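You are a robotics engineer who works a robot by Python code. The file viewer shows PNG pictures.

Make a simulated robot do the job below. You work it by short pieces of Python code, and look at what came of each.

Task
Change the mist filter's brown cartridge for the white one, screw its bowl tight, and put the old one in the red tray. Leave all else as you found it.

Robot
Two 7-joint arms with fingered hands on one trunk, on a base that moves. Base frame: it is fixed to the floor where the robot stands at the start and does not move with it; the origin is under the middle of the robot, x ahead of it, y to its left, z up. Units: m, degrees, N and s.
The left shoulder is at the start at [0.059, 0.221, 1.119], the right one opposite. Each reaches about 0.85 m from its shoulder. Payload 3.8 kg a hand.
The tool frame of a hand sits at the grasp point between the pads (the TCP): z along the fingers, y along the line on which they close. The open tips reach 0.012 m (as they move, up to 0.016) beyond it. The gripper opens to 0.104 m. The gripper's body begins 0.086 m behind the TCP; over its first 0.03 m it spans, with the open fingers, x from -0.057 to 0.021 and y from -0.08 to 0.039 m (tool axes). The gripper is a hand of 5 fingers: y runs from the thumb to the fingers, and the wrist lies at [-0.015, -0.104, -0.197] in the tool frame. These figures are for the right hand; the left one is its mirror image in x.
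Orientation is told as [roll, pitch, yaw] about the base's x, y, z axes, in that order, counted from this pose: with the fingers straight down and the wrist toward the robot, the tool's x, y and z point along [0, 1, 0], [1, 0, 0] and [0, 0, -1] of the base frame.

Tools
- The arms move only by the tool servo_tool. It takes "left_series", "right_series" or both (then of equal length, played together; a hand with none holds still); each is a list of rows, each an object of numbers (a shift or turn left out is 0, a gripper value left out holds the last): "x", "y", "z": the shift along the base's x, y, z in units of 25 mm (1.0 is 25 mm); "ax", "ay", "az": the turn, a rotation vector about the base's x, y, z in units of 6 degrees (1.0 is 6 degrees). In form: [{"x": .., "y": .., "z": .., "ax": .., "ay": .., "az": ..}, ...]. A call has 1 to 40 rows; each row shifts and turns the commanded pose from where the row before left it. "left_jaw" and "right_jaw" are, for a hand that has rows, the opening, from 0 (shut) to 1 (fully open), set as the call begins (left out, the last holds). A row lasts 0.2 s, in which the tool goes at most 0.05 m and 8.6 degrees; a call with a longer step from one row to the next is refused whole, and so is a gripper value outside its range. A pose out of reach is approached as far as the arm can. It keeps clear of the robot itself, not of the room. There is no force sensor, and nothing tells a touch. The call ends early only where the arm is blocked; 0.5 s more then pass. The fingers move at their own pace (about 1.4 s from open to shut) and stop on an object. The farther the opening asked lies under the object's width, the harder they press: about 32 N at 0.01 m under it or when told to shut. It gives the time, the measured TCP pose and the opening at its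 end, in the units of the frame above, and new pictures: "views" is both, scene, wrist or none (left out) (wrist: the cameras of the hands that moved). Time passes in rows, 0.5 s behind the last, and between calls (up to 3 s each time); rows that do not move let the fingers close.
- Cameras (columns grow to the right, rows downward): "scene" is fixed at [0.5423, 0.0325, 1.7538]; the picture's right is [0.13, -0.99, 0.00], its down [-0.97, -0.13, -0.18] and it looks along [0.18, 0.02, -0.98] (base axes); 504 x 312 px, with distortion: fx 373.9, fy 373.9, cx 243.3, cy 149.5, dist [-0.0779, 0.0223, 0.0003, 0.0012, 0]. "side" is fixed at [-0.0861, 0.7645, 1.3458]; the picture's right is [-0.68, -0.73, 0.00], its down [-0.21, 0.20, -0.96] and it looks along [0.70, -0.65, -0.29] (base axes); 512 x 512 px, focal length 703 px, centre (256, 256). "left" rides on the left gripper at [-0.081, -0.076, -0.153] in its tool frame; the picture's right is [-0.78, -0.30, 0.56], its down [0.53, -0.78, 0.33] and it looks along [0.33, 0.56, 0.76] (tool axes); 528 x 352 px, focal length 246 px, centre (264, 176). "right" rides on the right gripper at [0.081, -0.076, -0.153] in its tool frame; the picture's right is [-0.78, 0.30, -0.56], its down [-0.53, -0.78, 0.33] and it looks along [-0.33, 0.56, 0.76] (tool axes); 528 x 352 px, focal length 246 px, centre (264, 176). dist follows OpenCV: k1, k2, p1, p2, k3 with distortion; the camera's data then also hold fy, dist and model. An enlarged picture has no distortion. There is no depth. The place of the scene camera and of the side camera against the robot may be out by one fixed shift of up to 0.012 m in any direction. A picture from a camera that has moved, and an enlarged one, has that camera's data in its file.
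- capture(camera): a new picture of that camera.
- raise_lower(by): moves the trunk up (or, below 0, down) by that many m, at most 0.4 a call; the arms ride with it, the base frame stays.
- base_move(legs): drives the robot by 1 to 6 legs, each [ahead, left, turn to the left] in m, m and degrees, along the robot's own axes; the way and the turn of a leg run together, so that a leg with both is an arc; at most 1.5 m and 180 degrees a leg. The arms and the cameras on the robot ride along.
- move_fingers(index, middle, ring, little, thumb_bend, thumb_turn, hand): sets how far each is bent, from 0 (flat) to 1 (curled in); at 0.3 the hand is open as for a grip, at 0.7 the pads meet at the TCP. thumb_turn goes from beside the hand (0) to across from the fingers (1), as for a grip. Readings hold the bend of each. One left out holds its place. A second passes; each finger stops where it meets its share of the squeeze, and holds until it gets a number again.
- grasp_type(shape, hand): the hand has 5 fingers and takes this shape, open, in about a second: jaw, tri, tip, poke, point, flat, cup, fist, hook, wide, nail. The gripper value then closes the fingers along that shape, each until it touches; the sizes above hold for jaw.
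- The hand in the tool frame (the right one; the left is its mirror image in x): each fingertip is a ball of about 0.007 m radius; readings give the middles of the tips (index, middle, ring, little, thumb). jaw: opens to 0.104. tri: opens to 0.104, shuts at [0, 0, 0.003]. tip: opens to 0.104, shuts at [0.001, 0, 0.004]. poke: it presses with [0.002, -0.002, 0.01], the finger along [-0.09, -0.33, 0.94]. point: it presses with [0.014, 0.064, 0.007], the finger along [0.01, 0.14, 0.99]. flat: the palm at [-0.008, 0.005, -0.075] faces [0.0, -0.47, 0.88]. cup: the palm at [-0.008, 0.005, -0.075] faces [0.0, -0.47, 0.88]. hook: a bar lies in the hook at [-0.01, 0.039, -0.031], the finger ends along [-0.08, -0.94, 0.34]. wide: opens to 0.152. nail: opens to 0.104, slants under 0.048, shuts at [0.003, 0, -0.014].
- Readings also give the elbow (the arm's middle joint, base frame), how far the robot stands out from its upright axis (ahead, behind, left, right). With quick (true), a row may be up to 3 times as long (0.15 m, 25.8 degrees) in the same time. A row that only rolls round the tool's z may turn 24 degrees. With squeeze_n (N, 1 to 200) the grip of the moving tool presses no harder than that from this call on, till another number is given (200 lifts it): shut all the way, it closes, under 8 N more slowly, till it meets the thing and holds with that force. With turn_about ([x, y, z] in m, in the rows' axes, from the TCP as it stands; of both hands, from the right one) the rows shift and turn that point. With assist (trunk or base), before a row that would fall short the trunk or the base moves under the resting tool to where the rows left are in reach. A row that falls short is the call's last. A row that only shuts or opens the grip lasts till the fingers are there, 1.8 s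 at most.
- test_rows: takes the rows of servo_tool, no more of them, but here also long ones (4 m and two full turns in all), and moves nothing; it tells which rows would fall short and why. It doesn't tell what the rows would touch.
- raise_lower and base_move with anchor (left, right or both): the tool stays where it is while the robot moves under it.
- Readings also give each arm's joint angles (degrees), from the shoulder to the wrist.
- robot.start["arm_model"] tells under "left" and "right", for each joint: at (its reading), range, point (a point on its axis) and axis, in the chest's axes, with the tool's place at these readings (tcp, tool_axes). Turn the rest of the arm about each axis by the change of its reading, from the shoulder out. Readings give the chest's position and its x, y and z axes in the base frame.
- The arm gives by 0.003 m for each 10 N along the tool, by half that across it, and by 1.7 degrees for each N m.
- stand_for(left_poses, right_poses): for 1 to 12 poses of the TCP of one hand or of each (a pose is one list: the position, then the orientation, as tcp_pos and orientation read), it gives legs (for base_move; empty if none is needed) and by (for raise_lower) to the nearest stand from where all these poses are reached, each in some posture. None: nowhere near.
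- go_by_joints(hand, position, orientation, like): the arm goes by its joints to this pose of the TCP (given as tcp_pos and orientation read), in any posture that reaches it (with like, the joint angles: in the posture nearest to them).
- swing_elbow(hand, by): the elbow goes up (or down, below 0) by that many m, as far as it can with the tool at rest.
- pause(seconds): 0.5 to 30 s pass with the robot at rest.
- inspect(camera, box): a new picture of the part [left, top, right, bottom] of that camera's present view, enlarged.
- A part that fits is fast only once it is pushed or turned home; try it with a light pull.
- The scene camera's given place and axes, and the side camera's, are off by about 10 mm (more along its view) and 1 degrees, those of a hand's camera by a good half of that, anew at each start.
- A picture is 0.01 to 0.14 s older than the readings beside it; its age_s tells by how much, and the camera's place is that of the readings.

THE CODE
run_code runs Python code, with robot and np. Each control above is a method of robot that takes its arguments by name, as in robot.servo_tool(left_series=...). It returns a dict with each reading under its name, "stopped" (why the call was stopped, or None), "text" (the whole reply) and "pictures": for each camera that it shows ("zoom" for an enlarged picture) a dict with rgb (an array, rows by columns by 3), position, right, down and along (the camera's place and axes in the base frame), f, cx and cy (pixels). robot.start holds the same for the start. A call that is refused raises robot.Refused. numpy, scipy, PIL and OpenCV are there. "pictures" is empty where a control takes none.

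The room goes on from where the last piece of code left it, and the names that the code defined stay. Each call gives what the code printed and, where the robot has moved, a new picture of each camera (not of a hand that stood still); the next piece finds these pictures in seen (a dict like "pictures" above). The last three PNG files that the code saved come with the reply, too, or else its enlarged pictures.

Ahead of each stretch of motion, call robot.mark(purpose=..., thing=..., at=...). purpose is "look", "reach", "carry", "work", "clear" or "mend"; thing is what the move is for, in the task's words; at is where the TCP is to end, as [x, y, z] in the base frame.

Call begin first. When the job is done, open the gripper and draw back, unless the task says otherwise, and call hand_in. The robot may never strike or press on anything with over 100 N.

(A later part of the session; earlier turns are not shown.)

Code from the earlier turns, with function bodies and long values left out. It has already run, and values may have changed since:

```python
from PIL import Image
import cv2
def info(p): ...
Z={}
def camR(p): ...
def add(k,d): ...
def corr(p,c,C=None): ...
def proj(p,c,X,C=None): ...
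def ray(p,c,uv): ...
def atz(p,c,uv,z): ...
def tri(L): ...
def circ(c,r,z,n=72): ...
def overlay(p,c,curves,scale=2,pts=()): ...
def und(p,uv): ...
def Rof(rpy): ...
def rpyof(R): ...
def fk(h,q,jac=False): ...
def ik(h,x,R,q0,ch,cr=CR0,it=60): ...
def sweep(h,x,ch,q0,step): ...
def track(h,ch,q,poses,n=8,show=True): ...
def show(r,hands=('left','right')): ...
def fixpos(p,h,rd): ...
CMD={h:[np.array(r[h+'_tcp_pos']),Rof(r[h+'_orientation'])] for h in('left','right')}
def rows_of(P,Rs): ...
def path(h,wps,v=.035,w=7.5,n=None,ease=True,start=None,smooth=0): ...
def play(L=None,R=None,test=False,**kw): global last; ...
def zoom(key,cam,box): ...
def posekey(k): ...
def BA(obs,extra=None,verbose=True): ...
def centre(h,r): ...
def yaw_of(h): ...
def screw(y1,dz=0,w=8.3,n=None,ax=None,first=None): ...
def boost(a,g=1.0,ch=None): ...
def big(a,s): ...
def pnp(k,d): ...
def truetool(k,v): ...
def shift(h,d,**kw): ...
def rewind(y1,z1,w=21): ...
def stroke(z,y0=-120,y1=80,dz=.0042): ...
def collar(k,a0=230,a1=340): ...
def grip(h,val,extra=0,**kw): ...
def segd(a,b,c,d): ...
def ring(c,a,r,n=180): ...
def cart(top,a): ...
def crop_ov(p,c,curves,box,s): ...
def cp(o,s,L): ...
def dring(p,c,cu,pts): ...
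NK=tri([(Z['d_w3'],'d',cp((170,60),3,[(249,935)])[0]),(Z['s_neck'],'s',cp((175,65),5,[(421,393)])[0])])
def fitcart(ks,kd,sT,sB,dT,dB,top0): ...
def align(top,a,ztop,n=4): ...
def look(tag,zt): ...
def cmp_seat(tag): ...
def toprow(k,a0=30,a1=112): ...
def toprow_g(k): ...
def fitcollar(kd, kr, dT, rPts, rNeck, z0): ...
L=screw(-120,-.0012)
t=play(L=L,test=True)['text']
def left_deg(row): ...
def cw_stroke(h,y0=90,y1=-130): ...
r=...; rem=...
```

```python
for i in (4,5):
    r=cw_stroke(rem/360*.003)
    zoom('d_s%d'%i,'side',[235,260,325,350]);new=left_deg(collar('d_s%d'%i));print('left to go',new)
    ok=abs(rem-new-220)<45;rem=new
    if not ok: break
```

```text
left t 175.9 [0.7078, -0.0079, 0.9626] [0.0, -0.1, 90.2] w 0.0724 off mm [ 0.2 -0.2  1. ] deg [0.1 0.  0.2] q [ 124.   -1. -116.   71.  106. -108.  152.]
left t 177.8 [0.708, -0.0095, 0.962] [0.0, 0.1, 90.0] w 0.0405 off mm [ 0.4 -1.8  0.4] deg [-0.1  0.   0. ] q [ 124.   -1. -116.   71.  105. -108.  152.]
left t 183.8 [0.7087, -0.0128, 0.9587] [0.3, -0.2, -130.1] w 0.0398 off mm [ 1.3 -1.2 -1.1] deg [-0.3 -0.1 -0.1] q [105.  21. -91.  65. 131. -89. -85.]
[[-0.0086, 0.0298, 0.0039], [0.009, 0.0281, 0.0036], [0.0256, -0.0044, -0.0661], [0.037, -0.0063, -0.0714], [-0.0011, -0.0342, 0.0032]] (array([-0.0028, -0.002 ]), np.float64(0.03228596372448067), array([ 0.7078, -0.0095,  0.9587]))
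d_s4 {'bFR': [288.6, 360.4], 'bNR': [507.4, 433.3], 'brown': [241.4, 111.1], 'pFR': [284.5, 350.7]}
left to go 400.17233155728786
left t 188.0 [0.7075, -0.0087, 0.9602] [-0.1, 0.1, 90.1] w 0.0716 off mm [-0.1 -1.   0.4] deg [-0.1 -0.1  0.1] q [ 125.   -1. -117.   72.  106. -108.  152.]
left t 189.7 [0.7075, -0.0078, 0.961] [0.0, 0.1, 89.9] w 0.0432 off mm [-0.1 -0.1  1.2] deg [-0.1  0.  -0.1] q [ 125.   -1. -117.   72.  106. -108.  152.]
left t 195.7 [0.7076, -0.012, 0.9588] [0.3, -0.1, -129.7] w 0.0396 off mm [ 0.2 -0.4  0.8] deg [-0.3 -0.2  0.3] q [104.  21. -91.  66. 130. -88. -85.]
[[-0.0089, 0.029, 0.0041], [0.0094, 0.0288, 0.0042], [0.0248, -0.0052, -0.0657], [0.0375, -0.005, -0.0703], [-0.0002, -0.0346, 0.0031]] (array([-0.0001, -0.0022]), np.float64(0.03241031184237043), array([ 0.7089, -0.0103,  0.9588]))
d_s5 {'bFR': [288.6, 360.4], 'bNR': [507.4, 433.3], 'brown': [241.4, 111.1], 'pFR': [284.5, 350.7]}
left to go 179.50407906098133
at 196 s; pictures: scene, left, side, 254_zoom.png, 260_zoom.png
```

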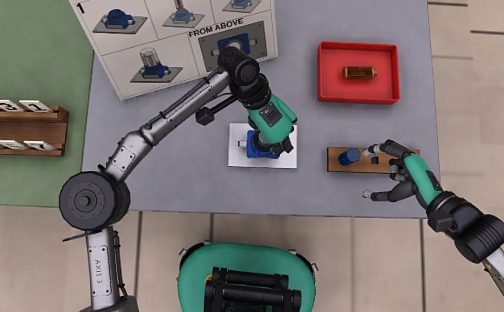

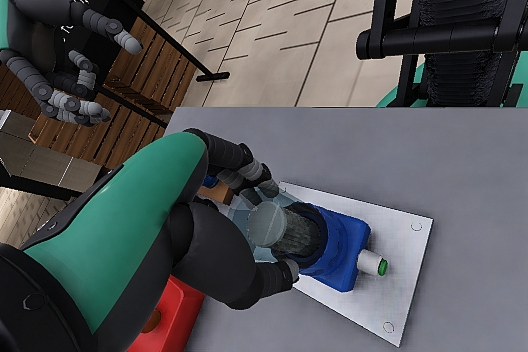

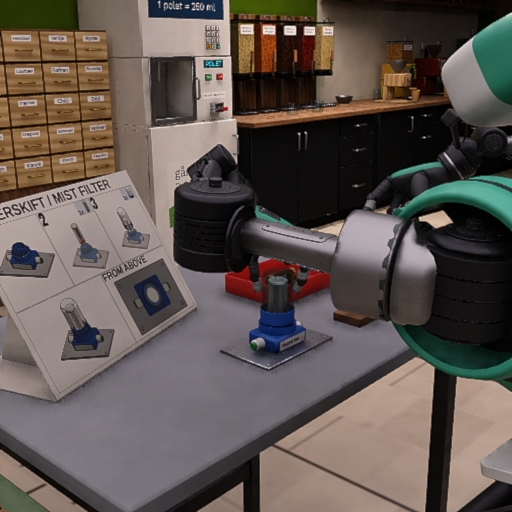

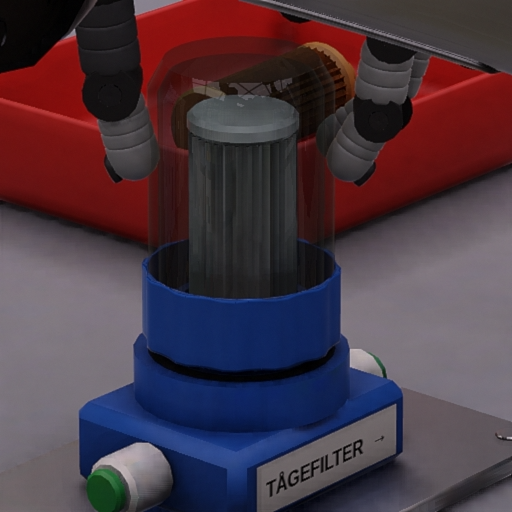

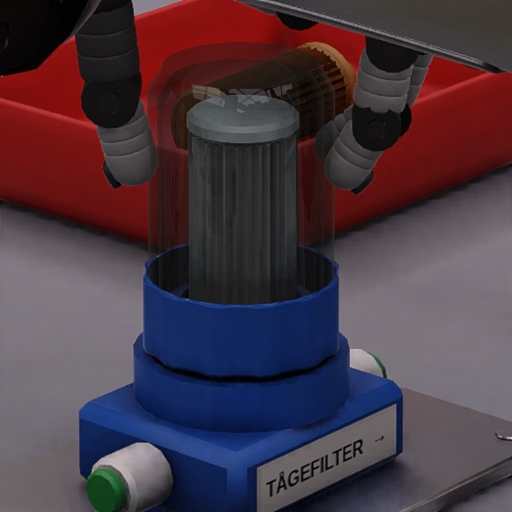

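```python
r=cw_stroke(rem/360*.003-.0005,y0=90,y1=-80)
zoom('d_s6','side',[235,260,325,350]);print('left to go',left_deg(collar('d_s6')))
zoom('l_s6','left',[255,180,375,290]);zoom('r_s6','right',[110,150,200,230]);
```

```text
left t 199.8 [0.7095, -0.0091, 0.9581] [-0.2, 0.1, 90.1] w 0.0723 off mm [ 1.9 -1.4  0.6] deg [-0.1 -0.2  0.1] q [ 125.   -1. -117.   72.  106. -107.  152.]
left t 201.9 [0.7094, -0.0094, 0.9579] [0.0, 0.1, 89.8] w 0.0404 off mm [ 1.8 -1.7  0.4] deg [-0.1  0.  -0.2] q [ 125.   -1. -117.   72.  106. -107.  152.]
left t 206.7 [0.7105, -0.0113, 0.9565] [0.4, 0.0, -79.6] w 0.0392 off mm [1.4 0.3 0.4] deg [ 0.1 -0.4  0.4] q [ 112.   38. -100.   94.  117.  -54.  -31.]
[[-0.0086, 0.0292, 0.0044], [0.0095, 0.0282, 0.0034], [0.0255, -0.0039, -0.0652], [0.0362, -0.0051, -0.0707], [-0.0027, -0.034, 0.0034]] (array([-0.0012, -0.002 ]), np.float64(0.03204420470949361), array([ 0.7089, -0.0096,  0.9565]))
d_s6 {'bFR': [288.6, 360.4], 'bNR': [507.4, 433.3], 'brown': [241.4, 111.1], 'pFR': [284.5, 350.7]}
left to go 8.24364261459272
l_s6 {'bFR': [133.5, 59.7], 'brown': [101.6, 138.6], 'pFR': [110.0, 49.7]}
r_s6 {'bFL': [199.7, 144.4], 'bNL': [78.7, 334.2], 'brown': [162.4, 78.6], 'pFL': [192.5, 123.9]}
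at 207 s; pictures: scene, left, side, 267_zoom.png, 268_zoom.png, 269_zoom.png
```

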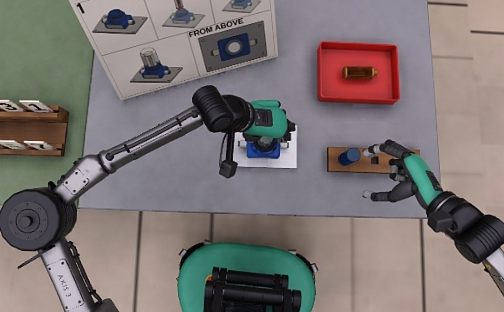

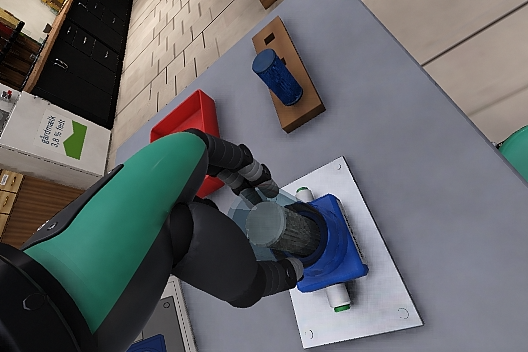

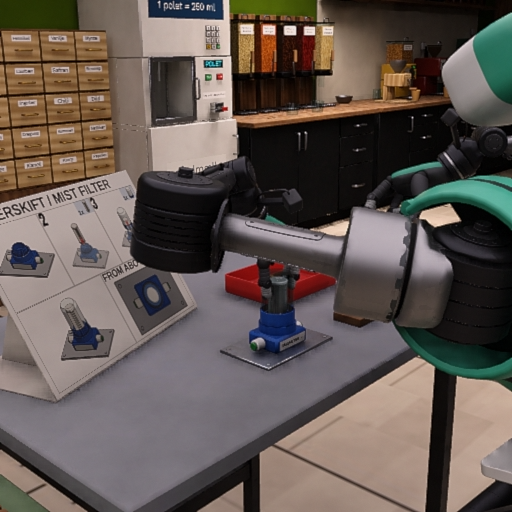

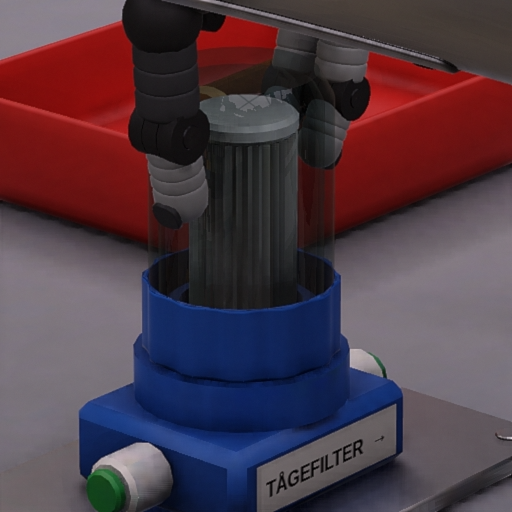

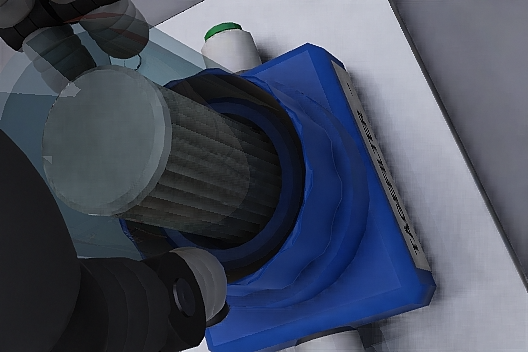

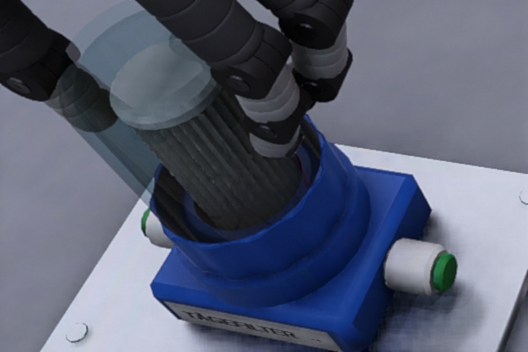

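```python
from scipy.ndimage import map_coordinates
def unroll(k,z0=.890,z1=.922,a0=70,a1=200,r=.0289):
    p=Z[k];A=np.radians(np.linspace(a0,a1,780));zz=np.linspace(z1,z0,200)
    P=np.stack([NK[0]+r*np.cos(A)[None]+0*zz[:,None],NK[1]+r*np.sin(A)[None]+0*zz[:,None],zz[:,None]+0*A[None]],-1)
    uv=proj(p,k[0],P);return np.stack([map_coordinates(p['rgb'][...,c].astype(float),[uv[...,1]-.5,uv[...,0]-.5],order=1) for c in range(3)],-1)
def strip(ks): 
    return np.vstack([np.clip((unroll(k)[...,2]-45)*3.5,0,255) for k in ks]).astype(np.uint8)
L=screw(-102,-.0002,w=4)
robot.mark(purpose='work',thing="mist filter's bowl",at=L[0][-1].tolist())
r=play(L=L);print(r['left_fingertips'],centre('left',r))
zoom('d_s7','side',[235,260,325,350]);print('left to go',left_deg(collar('d_s7')))
zoom('l_s7','left',[255,180,375,290])
Image.fromarray(strip(['d_f3','d_s5','d_s6','d_s7'])).save('a.png')
Image.fromarray(np.hstack([big(boost(Z[k]['rgb'][60:320,180:400],ch=2),3) for k in('l_s6','l_s7')])).save('b.png')
```

```text
left t 208.5 [0.7108, -0.0129, 0.957] [0.3, -0.1, -101.0] w 0.0391 off mm [ 2.4 -1.1  1.1] deg [-0.2 -0.3  1. ] q [107.  32. -94.  83. 126. -68. -57.]
[[-0.0071, 0.0297, 0.0044], [0.0097, 0.0272, 0.0043], [0.0255, -0.0039, -0.0652], [0.0362, -0.0051, -0.0707], [-0.0056, -0.0337, 0.0029]] (array([-0.0032, -0.0019]), np.float64(0.03186304187573696), array([ 0.708 , -0.0104,  0.957 ]))
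d_s7 {'bFR': [288.6, 360.4], 'bNR': [507.4, 433.3], 'brown': [241.4, 111.1], 'pFR': [284.5, 350.7]}
left to go -10.692248012674522
l_s7 {'bFR': [100.9, 131.1], 'brown': [108.5, 136.7], 'pFR': [74.8, 131.7]}
at 209 s; pictures: scene, left, side, a.png, b.png
```

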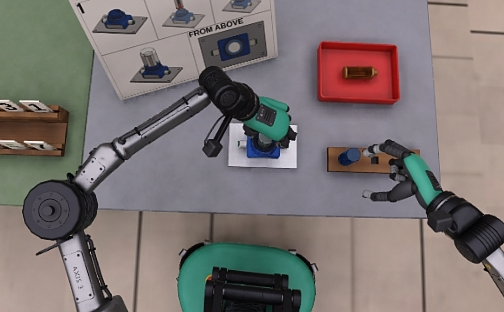

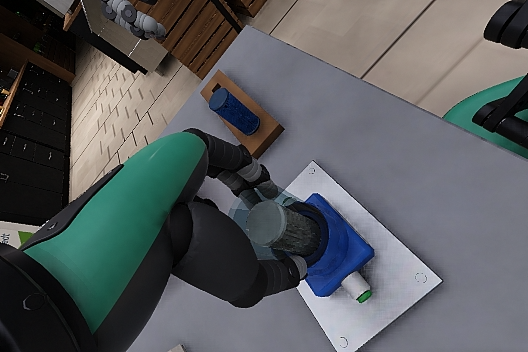

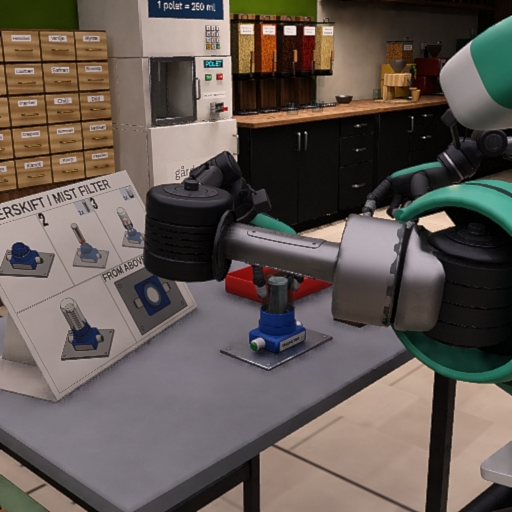

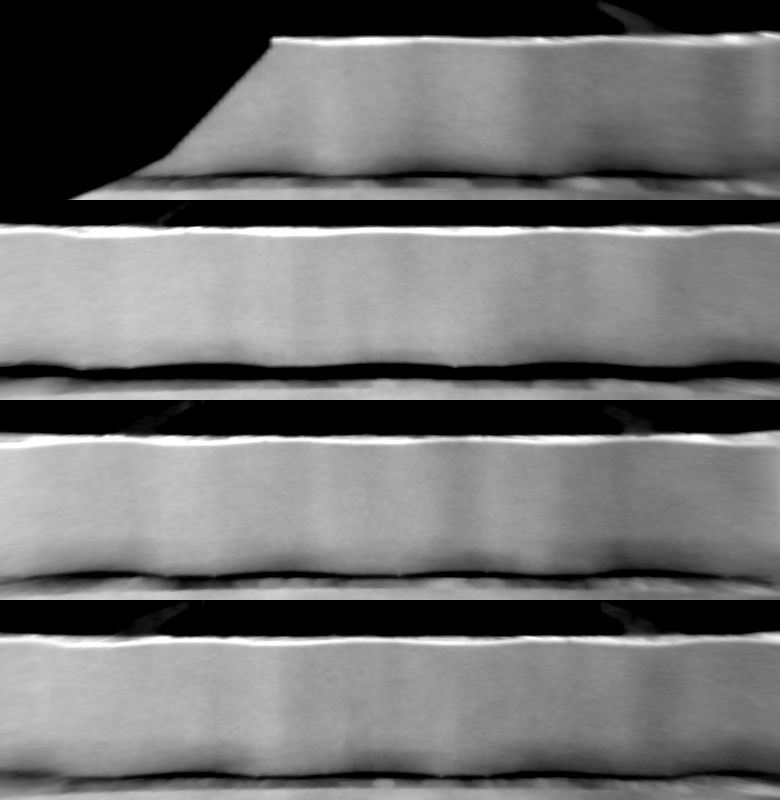

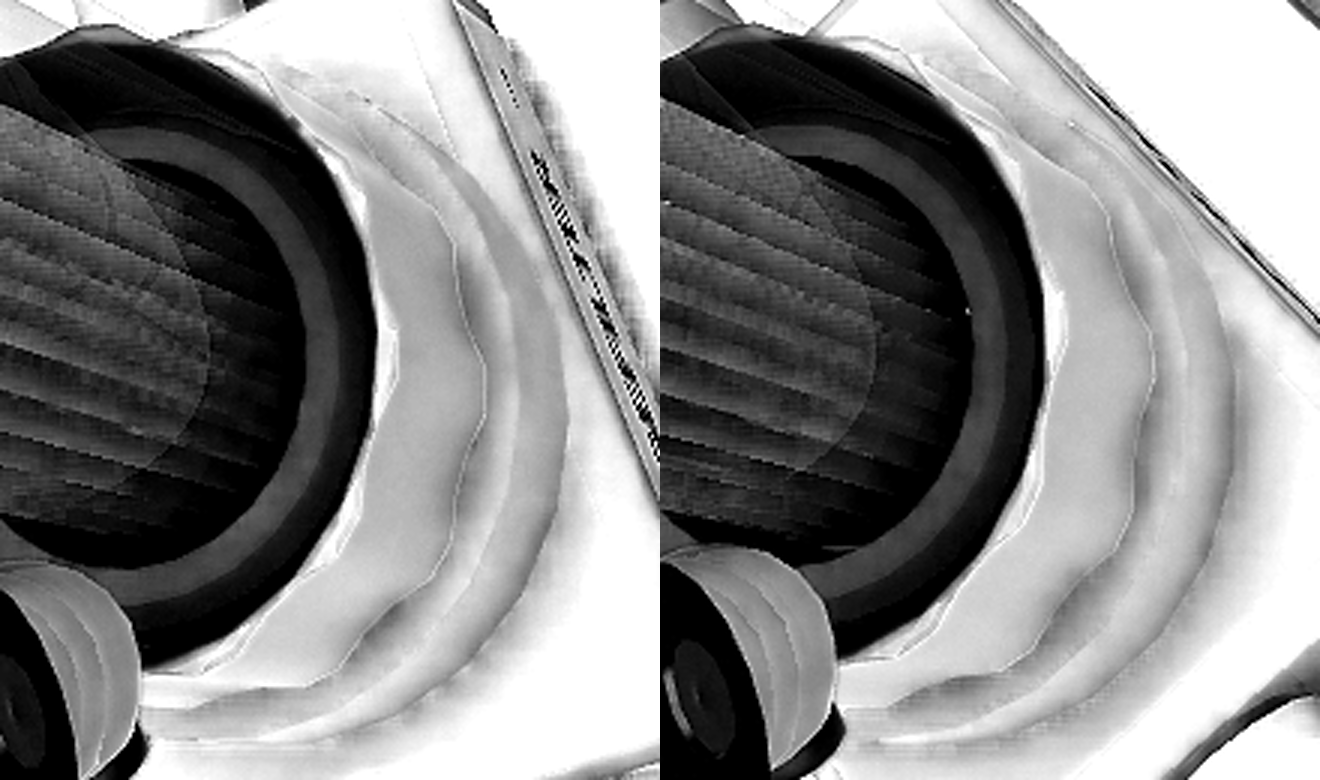

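```python
L=screw(-112,0,w=3.5)
robot.mark(purpose='work',thing="mist filter's bowl",at=L[0][-1].tolist())
r=play(L=L);print(r['left_fingertips'],centre('left',r))
zoom('d_s8','side',[235,260,325,350]);print('left to go',left_deg(collar('d_s8')))
def phase(k,lo=290,hi=740):
    u=unroll(k)[...,2];e=140+np.argmin(cv2.GaussianBlur(u,(0,0),2)[140:190],axis=0);x=np.arange(780)[lo:hi];a=np.radians((70+x*130/779)*12)
    A=np.c_[np.cos(a),np.sin(a),np.ones_like(a),x,x**2];c=np.linalg.lstsq(A,-e[lo:hi],rcond=None)[0];return np.degrees(np.arctan2(c[1],c[0]))/12
print({k:round(phase(k),1) for k in('d_f3','d_s5','d_s6','d_s7','d_s8')})
Image.fromarray(strip(['d_f3','d_s6','d_s7','d_s8'])).save('a.png')
```

```text
left t 209.6 [0.7129, -0.0132, 0.9554] [0.4, -0.2, -110.0] w 0.039 off mm [ 4.9 -1.4 -0.5] deg [-0.3 -0.3  2. ] q [106.  29. -93.  76. 129. -74. -67.]
[[-0.007, 0.0306, 0.0041], [0.0095, 0.0261, 0.0045], [0.0255, -0.0039, -0.0652], [0.0362, -0.0051, -0.0707], [-0.0012, -0.0326, 0.0042]] (array([-0.0068, -0.0012]), np.float64(0.03185036075511248), array([ 0.7069, -0.0097,  0.9553]))
d_s8 {'bFR': [288.6, 360.4], 'bNR': [507.4, 433.3], 'brown': [241.4, 111.1], 'pFR': [284.5, 350.7]}
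left to go -5.791713808524503
{'d_f3': np.float64(-7.7), 'd_s5': np.float64(14.8), 'd_s6': np.float64(-2.8), 'd_s7': np.float64(11.9), 'd_s8': np.float64(11.6)}
at 210 s; pictures: scene, left, side, a.png
```

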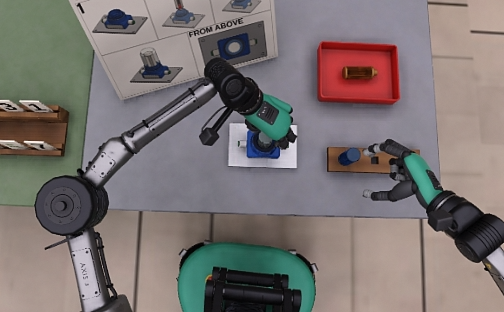

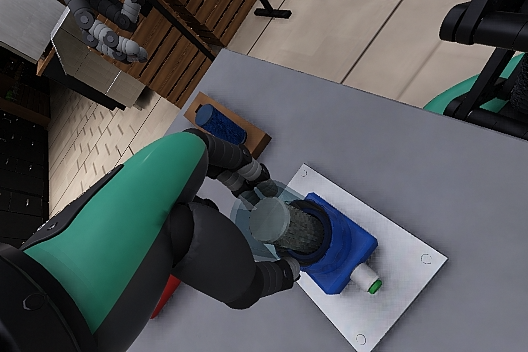

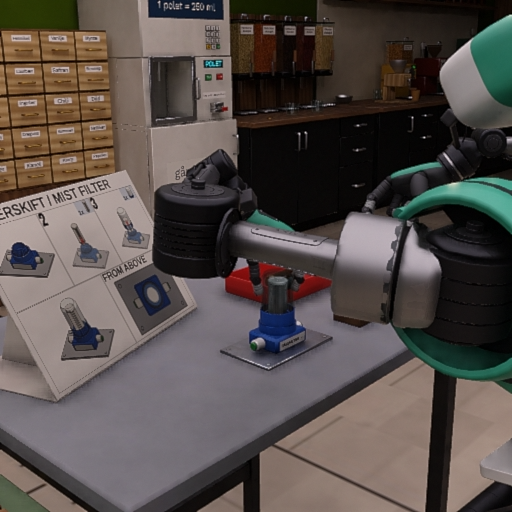

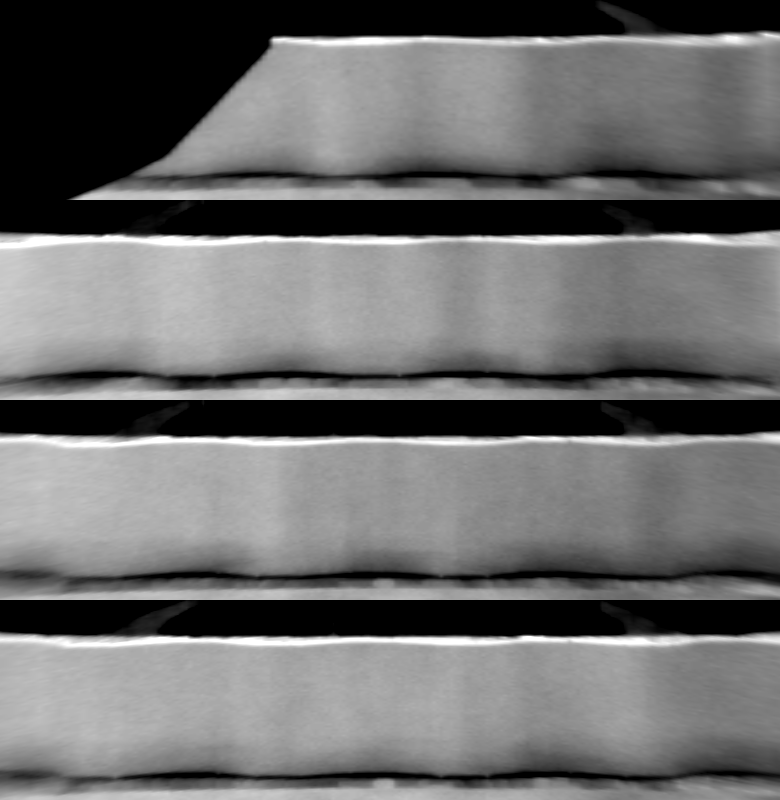

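```python
END=np.array([.62,.21,1.08])
robot.mark(purpose='clear',thing="mist filter's bowl",at=END.tolist())
r=grip('left',1.0,extra=1);assert r['left_width']>.07
p0,Rl=CMD['left']
A=path('left',[(p0+[0,0,.06],Rl)],n=3,ease=False)
B=path('left',[(p0+[-.005,.015,.095],Rof([0,0,-105])),(END,Rof([0,0,-45]))],v=.04,smooth=1,start=(A[0][-1],A[1][-1]))
L=(A[0]+B[0][1:],A[1]+B[1][1:])
Rr=path('right',[([.60,-.24,1.09],[20,0,0])],n=len(L[0])-1)
t=play(L=L,R=Rr,test=True)['text'];assert t.startswith('every'),t
r=play(L=L,R=Rr,right_jaw=1.0)
zoom('s_end','scene',[215,30,435,190]);zoom('d_end','side',[235,260,325,350]);zoom('r_end','right',[40,100,300,290])
print('left to go',left_deg(collar('d_end')),phase('d_end'))
```

```text
left t 214.9 [0.7078, -0.0134, 0.9546] [0.0, 0.2, -112.0] w 0.097 off mm [-0.2 -1.6 -1.3] deg [ 0.2 -0.1  0. ] q [106.  28. -93.  76. 129. -76. -68.]
left t 218.5 [0.6205, 0.2084, 1.078] [0.3, -0.1, -45.0] w 0.097 off mm [ 0.5 -1.6 -2. ] deg [ 0.1 -0.3  0. ] q [128.  82. -91. 121. 109. -73.  -3.]
right t 218.5 [0.5996, -0.2394, 1.0915] [20.1, 0.2, -0.1] w 0.0956 off mm [-0.4  0.6  1.5] deg [ 0.1  0.2 -0.1] q [  98.   86.  -56.  134.  -85.   75. -122.]
s_end {'bFL': [73.2, 191.0], 'bFR': [186.5, 194.7], 'bNL': [70.8, 257.9], 'bNR': [186.0, 261.5], 'blue': [303.2, 243.2], 'brown': [135.3, 207.9], 'hFL': [395.5, 248.7], 'hFR': [410.1, 249.4], 'hNL': [395.8, 263.0], 'hNR': [410.6, 263.5], 'kFL': [254.4, 229.0], 'kFR': [433.2, 234.5], 'kNR': [435.1, 280.5], 'pFL': [65.6, 183.4], 'pFR': [194.3, 187.5], 'pNL': [62.6, 265.9], 'pNR': [194.1, 269.7], 'white': [367.1, 245.3]}
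d_end {'bFR': [288.6, 360.4], 'bNR': [507.4, 433.3], 'brown': [241.4, 111.1], 'pFR': [284.5, 350.7]}
r_end {'bFL': [124.0, 57.3], 'bFR': [273.4, 108.3], 'bNL': [62.3, 129.4], 'bNR': [232.0, 184.3], 'blue': [386.4, 176.7], 'brown': [141.2, 34.9], 'hFL': [515.4, 247.7], 'hNL': [512.4, 265.9], 'kFL': [342.4, 170.1], 'pFL': [120.2, 47.3], 'pFR': [288.0, 105.3], 'pNL': [42.7, 136.4], 'pNR': [238.9, 198.8], 'white': [475.4, 206.9]}
left to go 385.09631632308265 11.867745074949916
at 220 s; pictures: scene, right, left, side, 281_zoom.png, 282_zoom.png, 283_zoom.png
```

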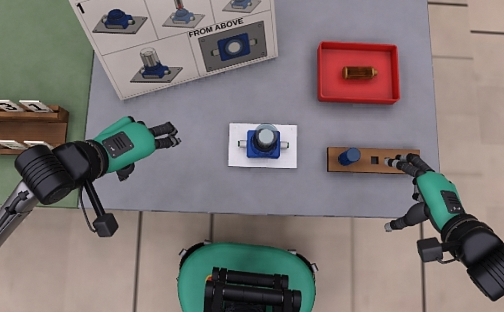

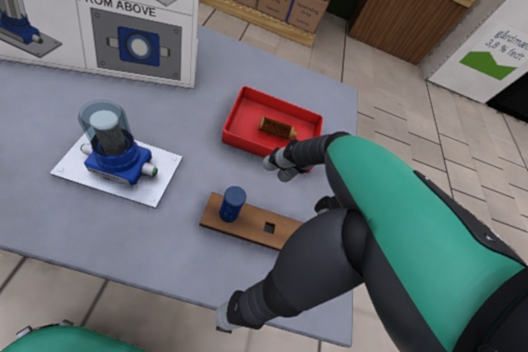

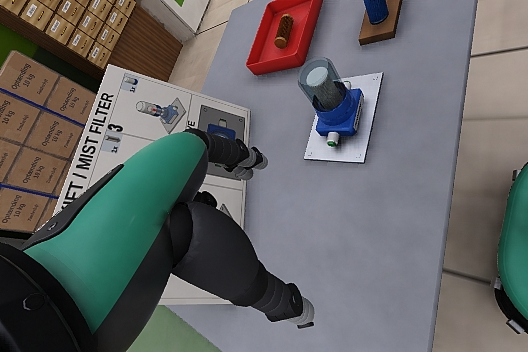

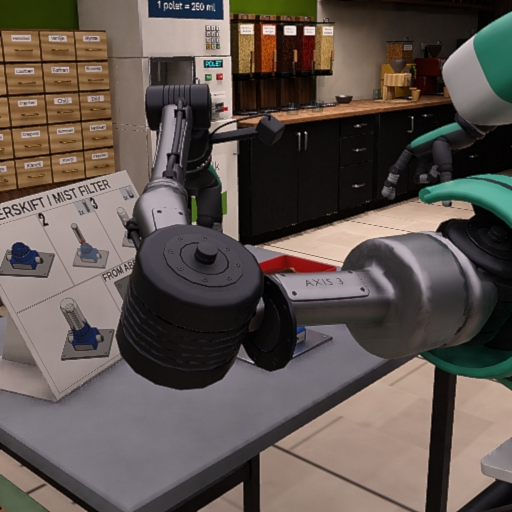

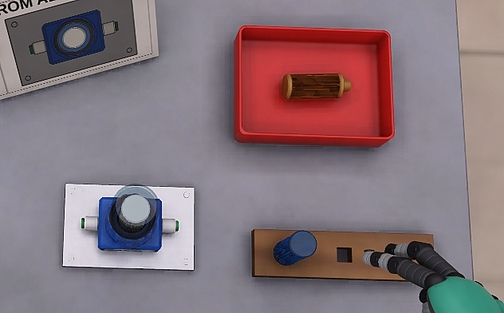

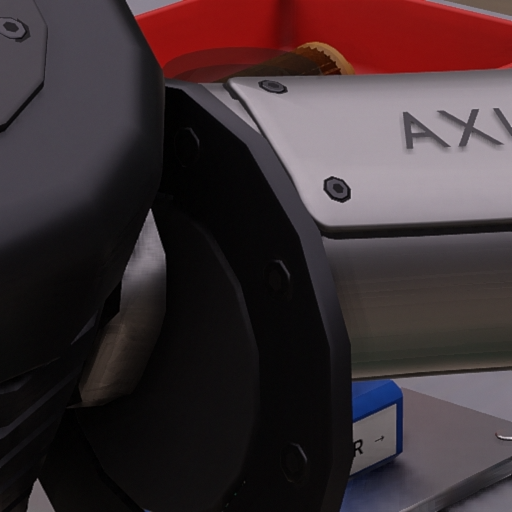

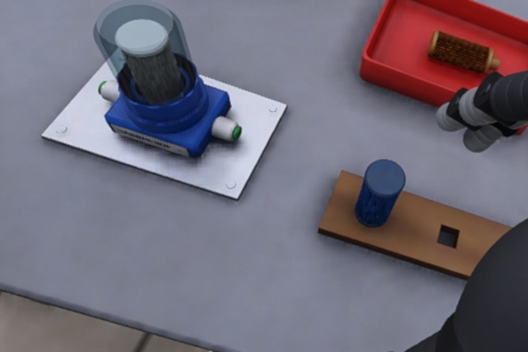

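```python
zoom('l_end','left',[275,50,405,170]);zoom('s_end2','scene',[221,115,305,172])
Image.fromarray(big(Z['l_end']['rgb'],2)).save('a.png')
Image.fromarray(np.hstack([big(Z[k]['rgb'][30:260,150:360],3) for k in('s_f','s_end2')])).save('b.png')
s0=robot.start['pictures']['scene']['rgb'].astype(float);s1=robot.capture(camera='scene')['pictures']['scene']['rgb'].astype(float)
Image.fromarray(big(np.clip(np.abs(s1-s0)*3,0,255),2)).save('c.png')
```

```text
l_end {'bFL': [175.6, 302.4], 'bFR': [229.2, 98.2], 'bNL': [317.9, 308.6], 'bNR': [368.8, 78.6], 'brown': [194.9, 74.7], 'pFL': [158.3, 317.8], 'pFR': [219.6, 89.5], 'pNL': [334.6, 328.4], 'pNR': [390.9, 62.6]}
s_end2 {'bFL': [90.7, 66.3], 'bFR': [415.8, 76.7], 'bNL': [83.8, 257.9], 'bNR': [414.3, 268.4], 'brown': [269.0, 114.6], 'pFL': [68.8, 44.5], 'pFR': [438.2, 56.1], 'pNL': [60.2, 280.9], 'pNR': [437.5, 291.8]}
at 223 s; pictures: a.png, b.png, c.png
```

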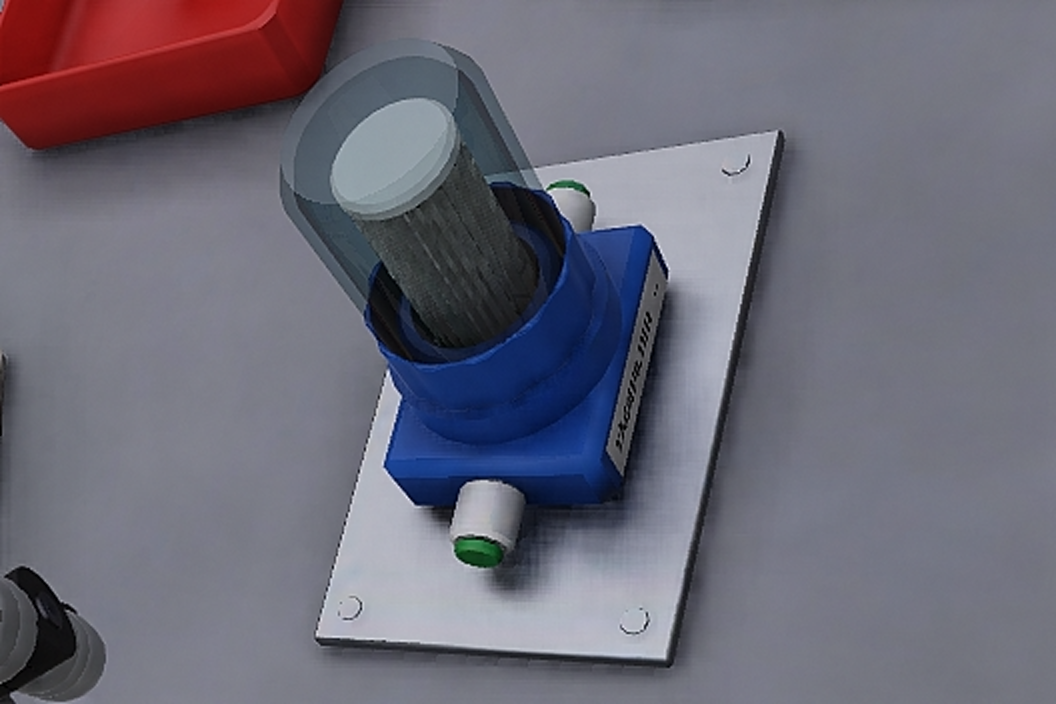

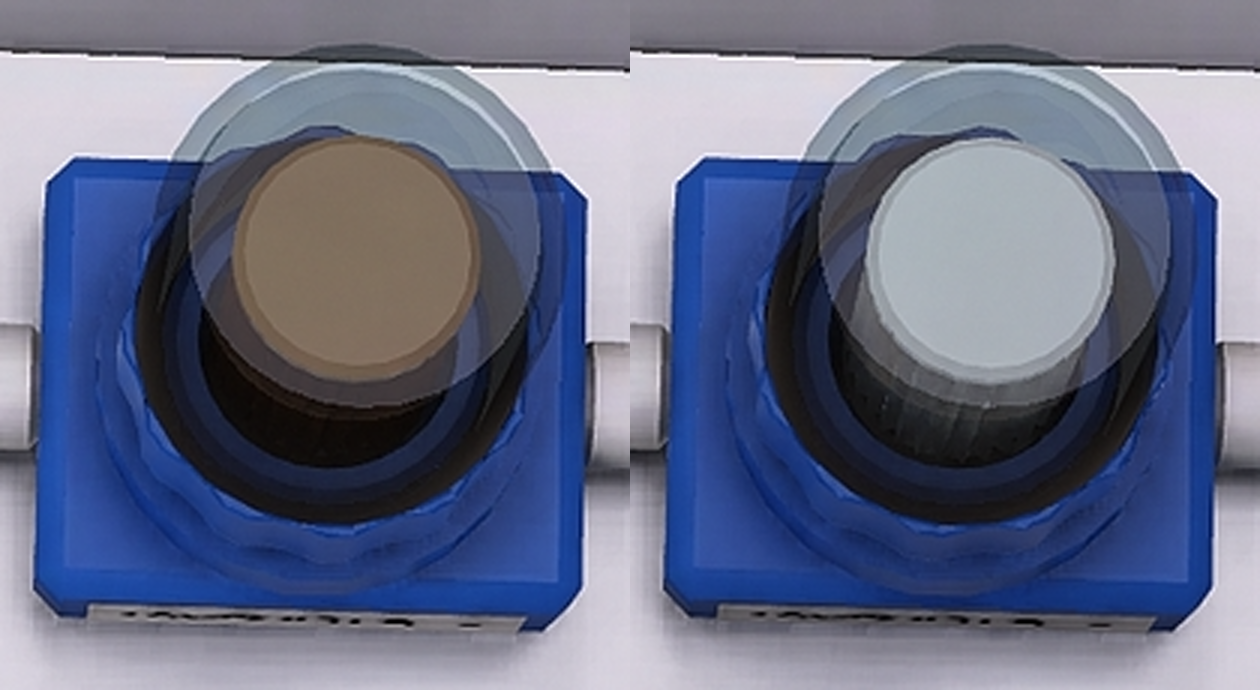

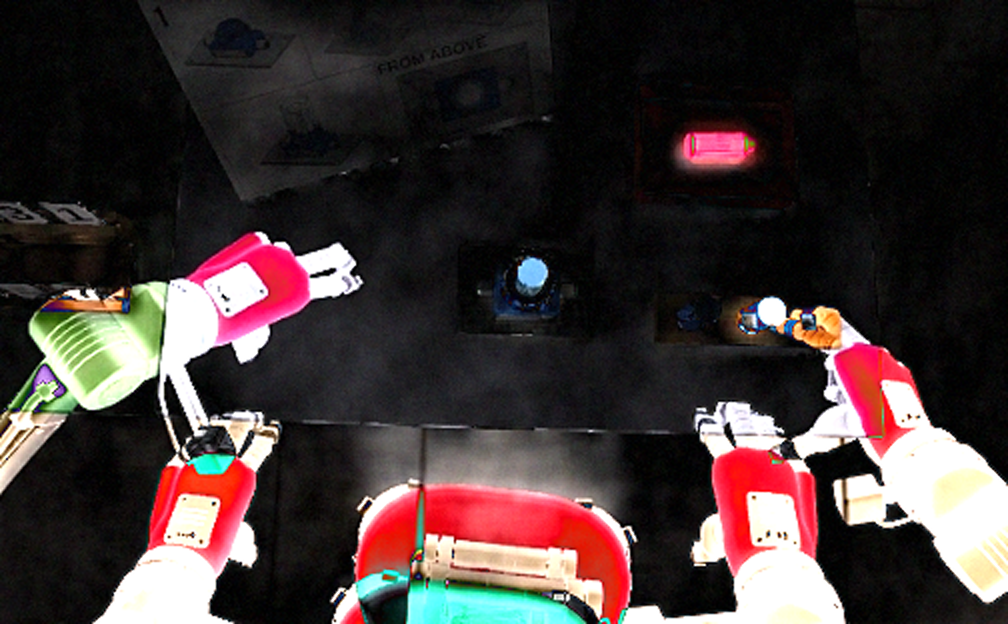

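Request:
hand_in()

```text
Handed in.
```

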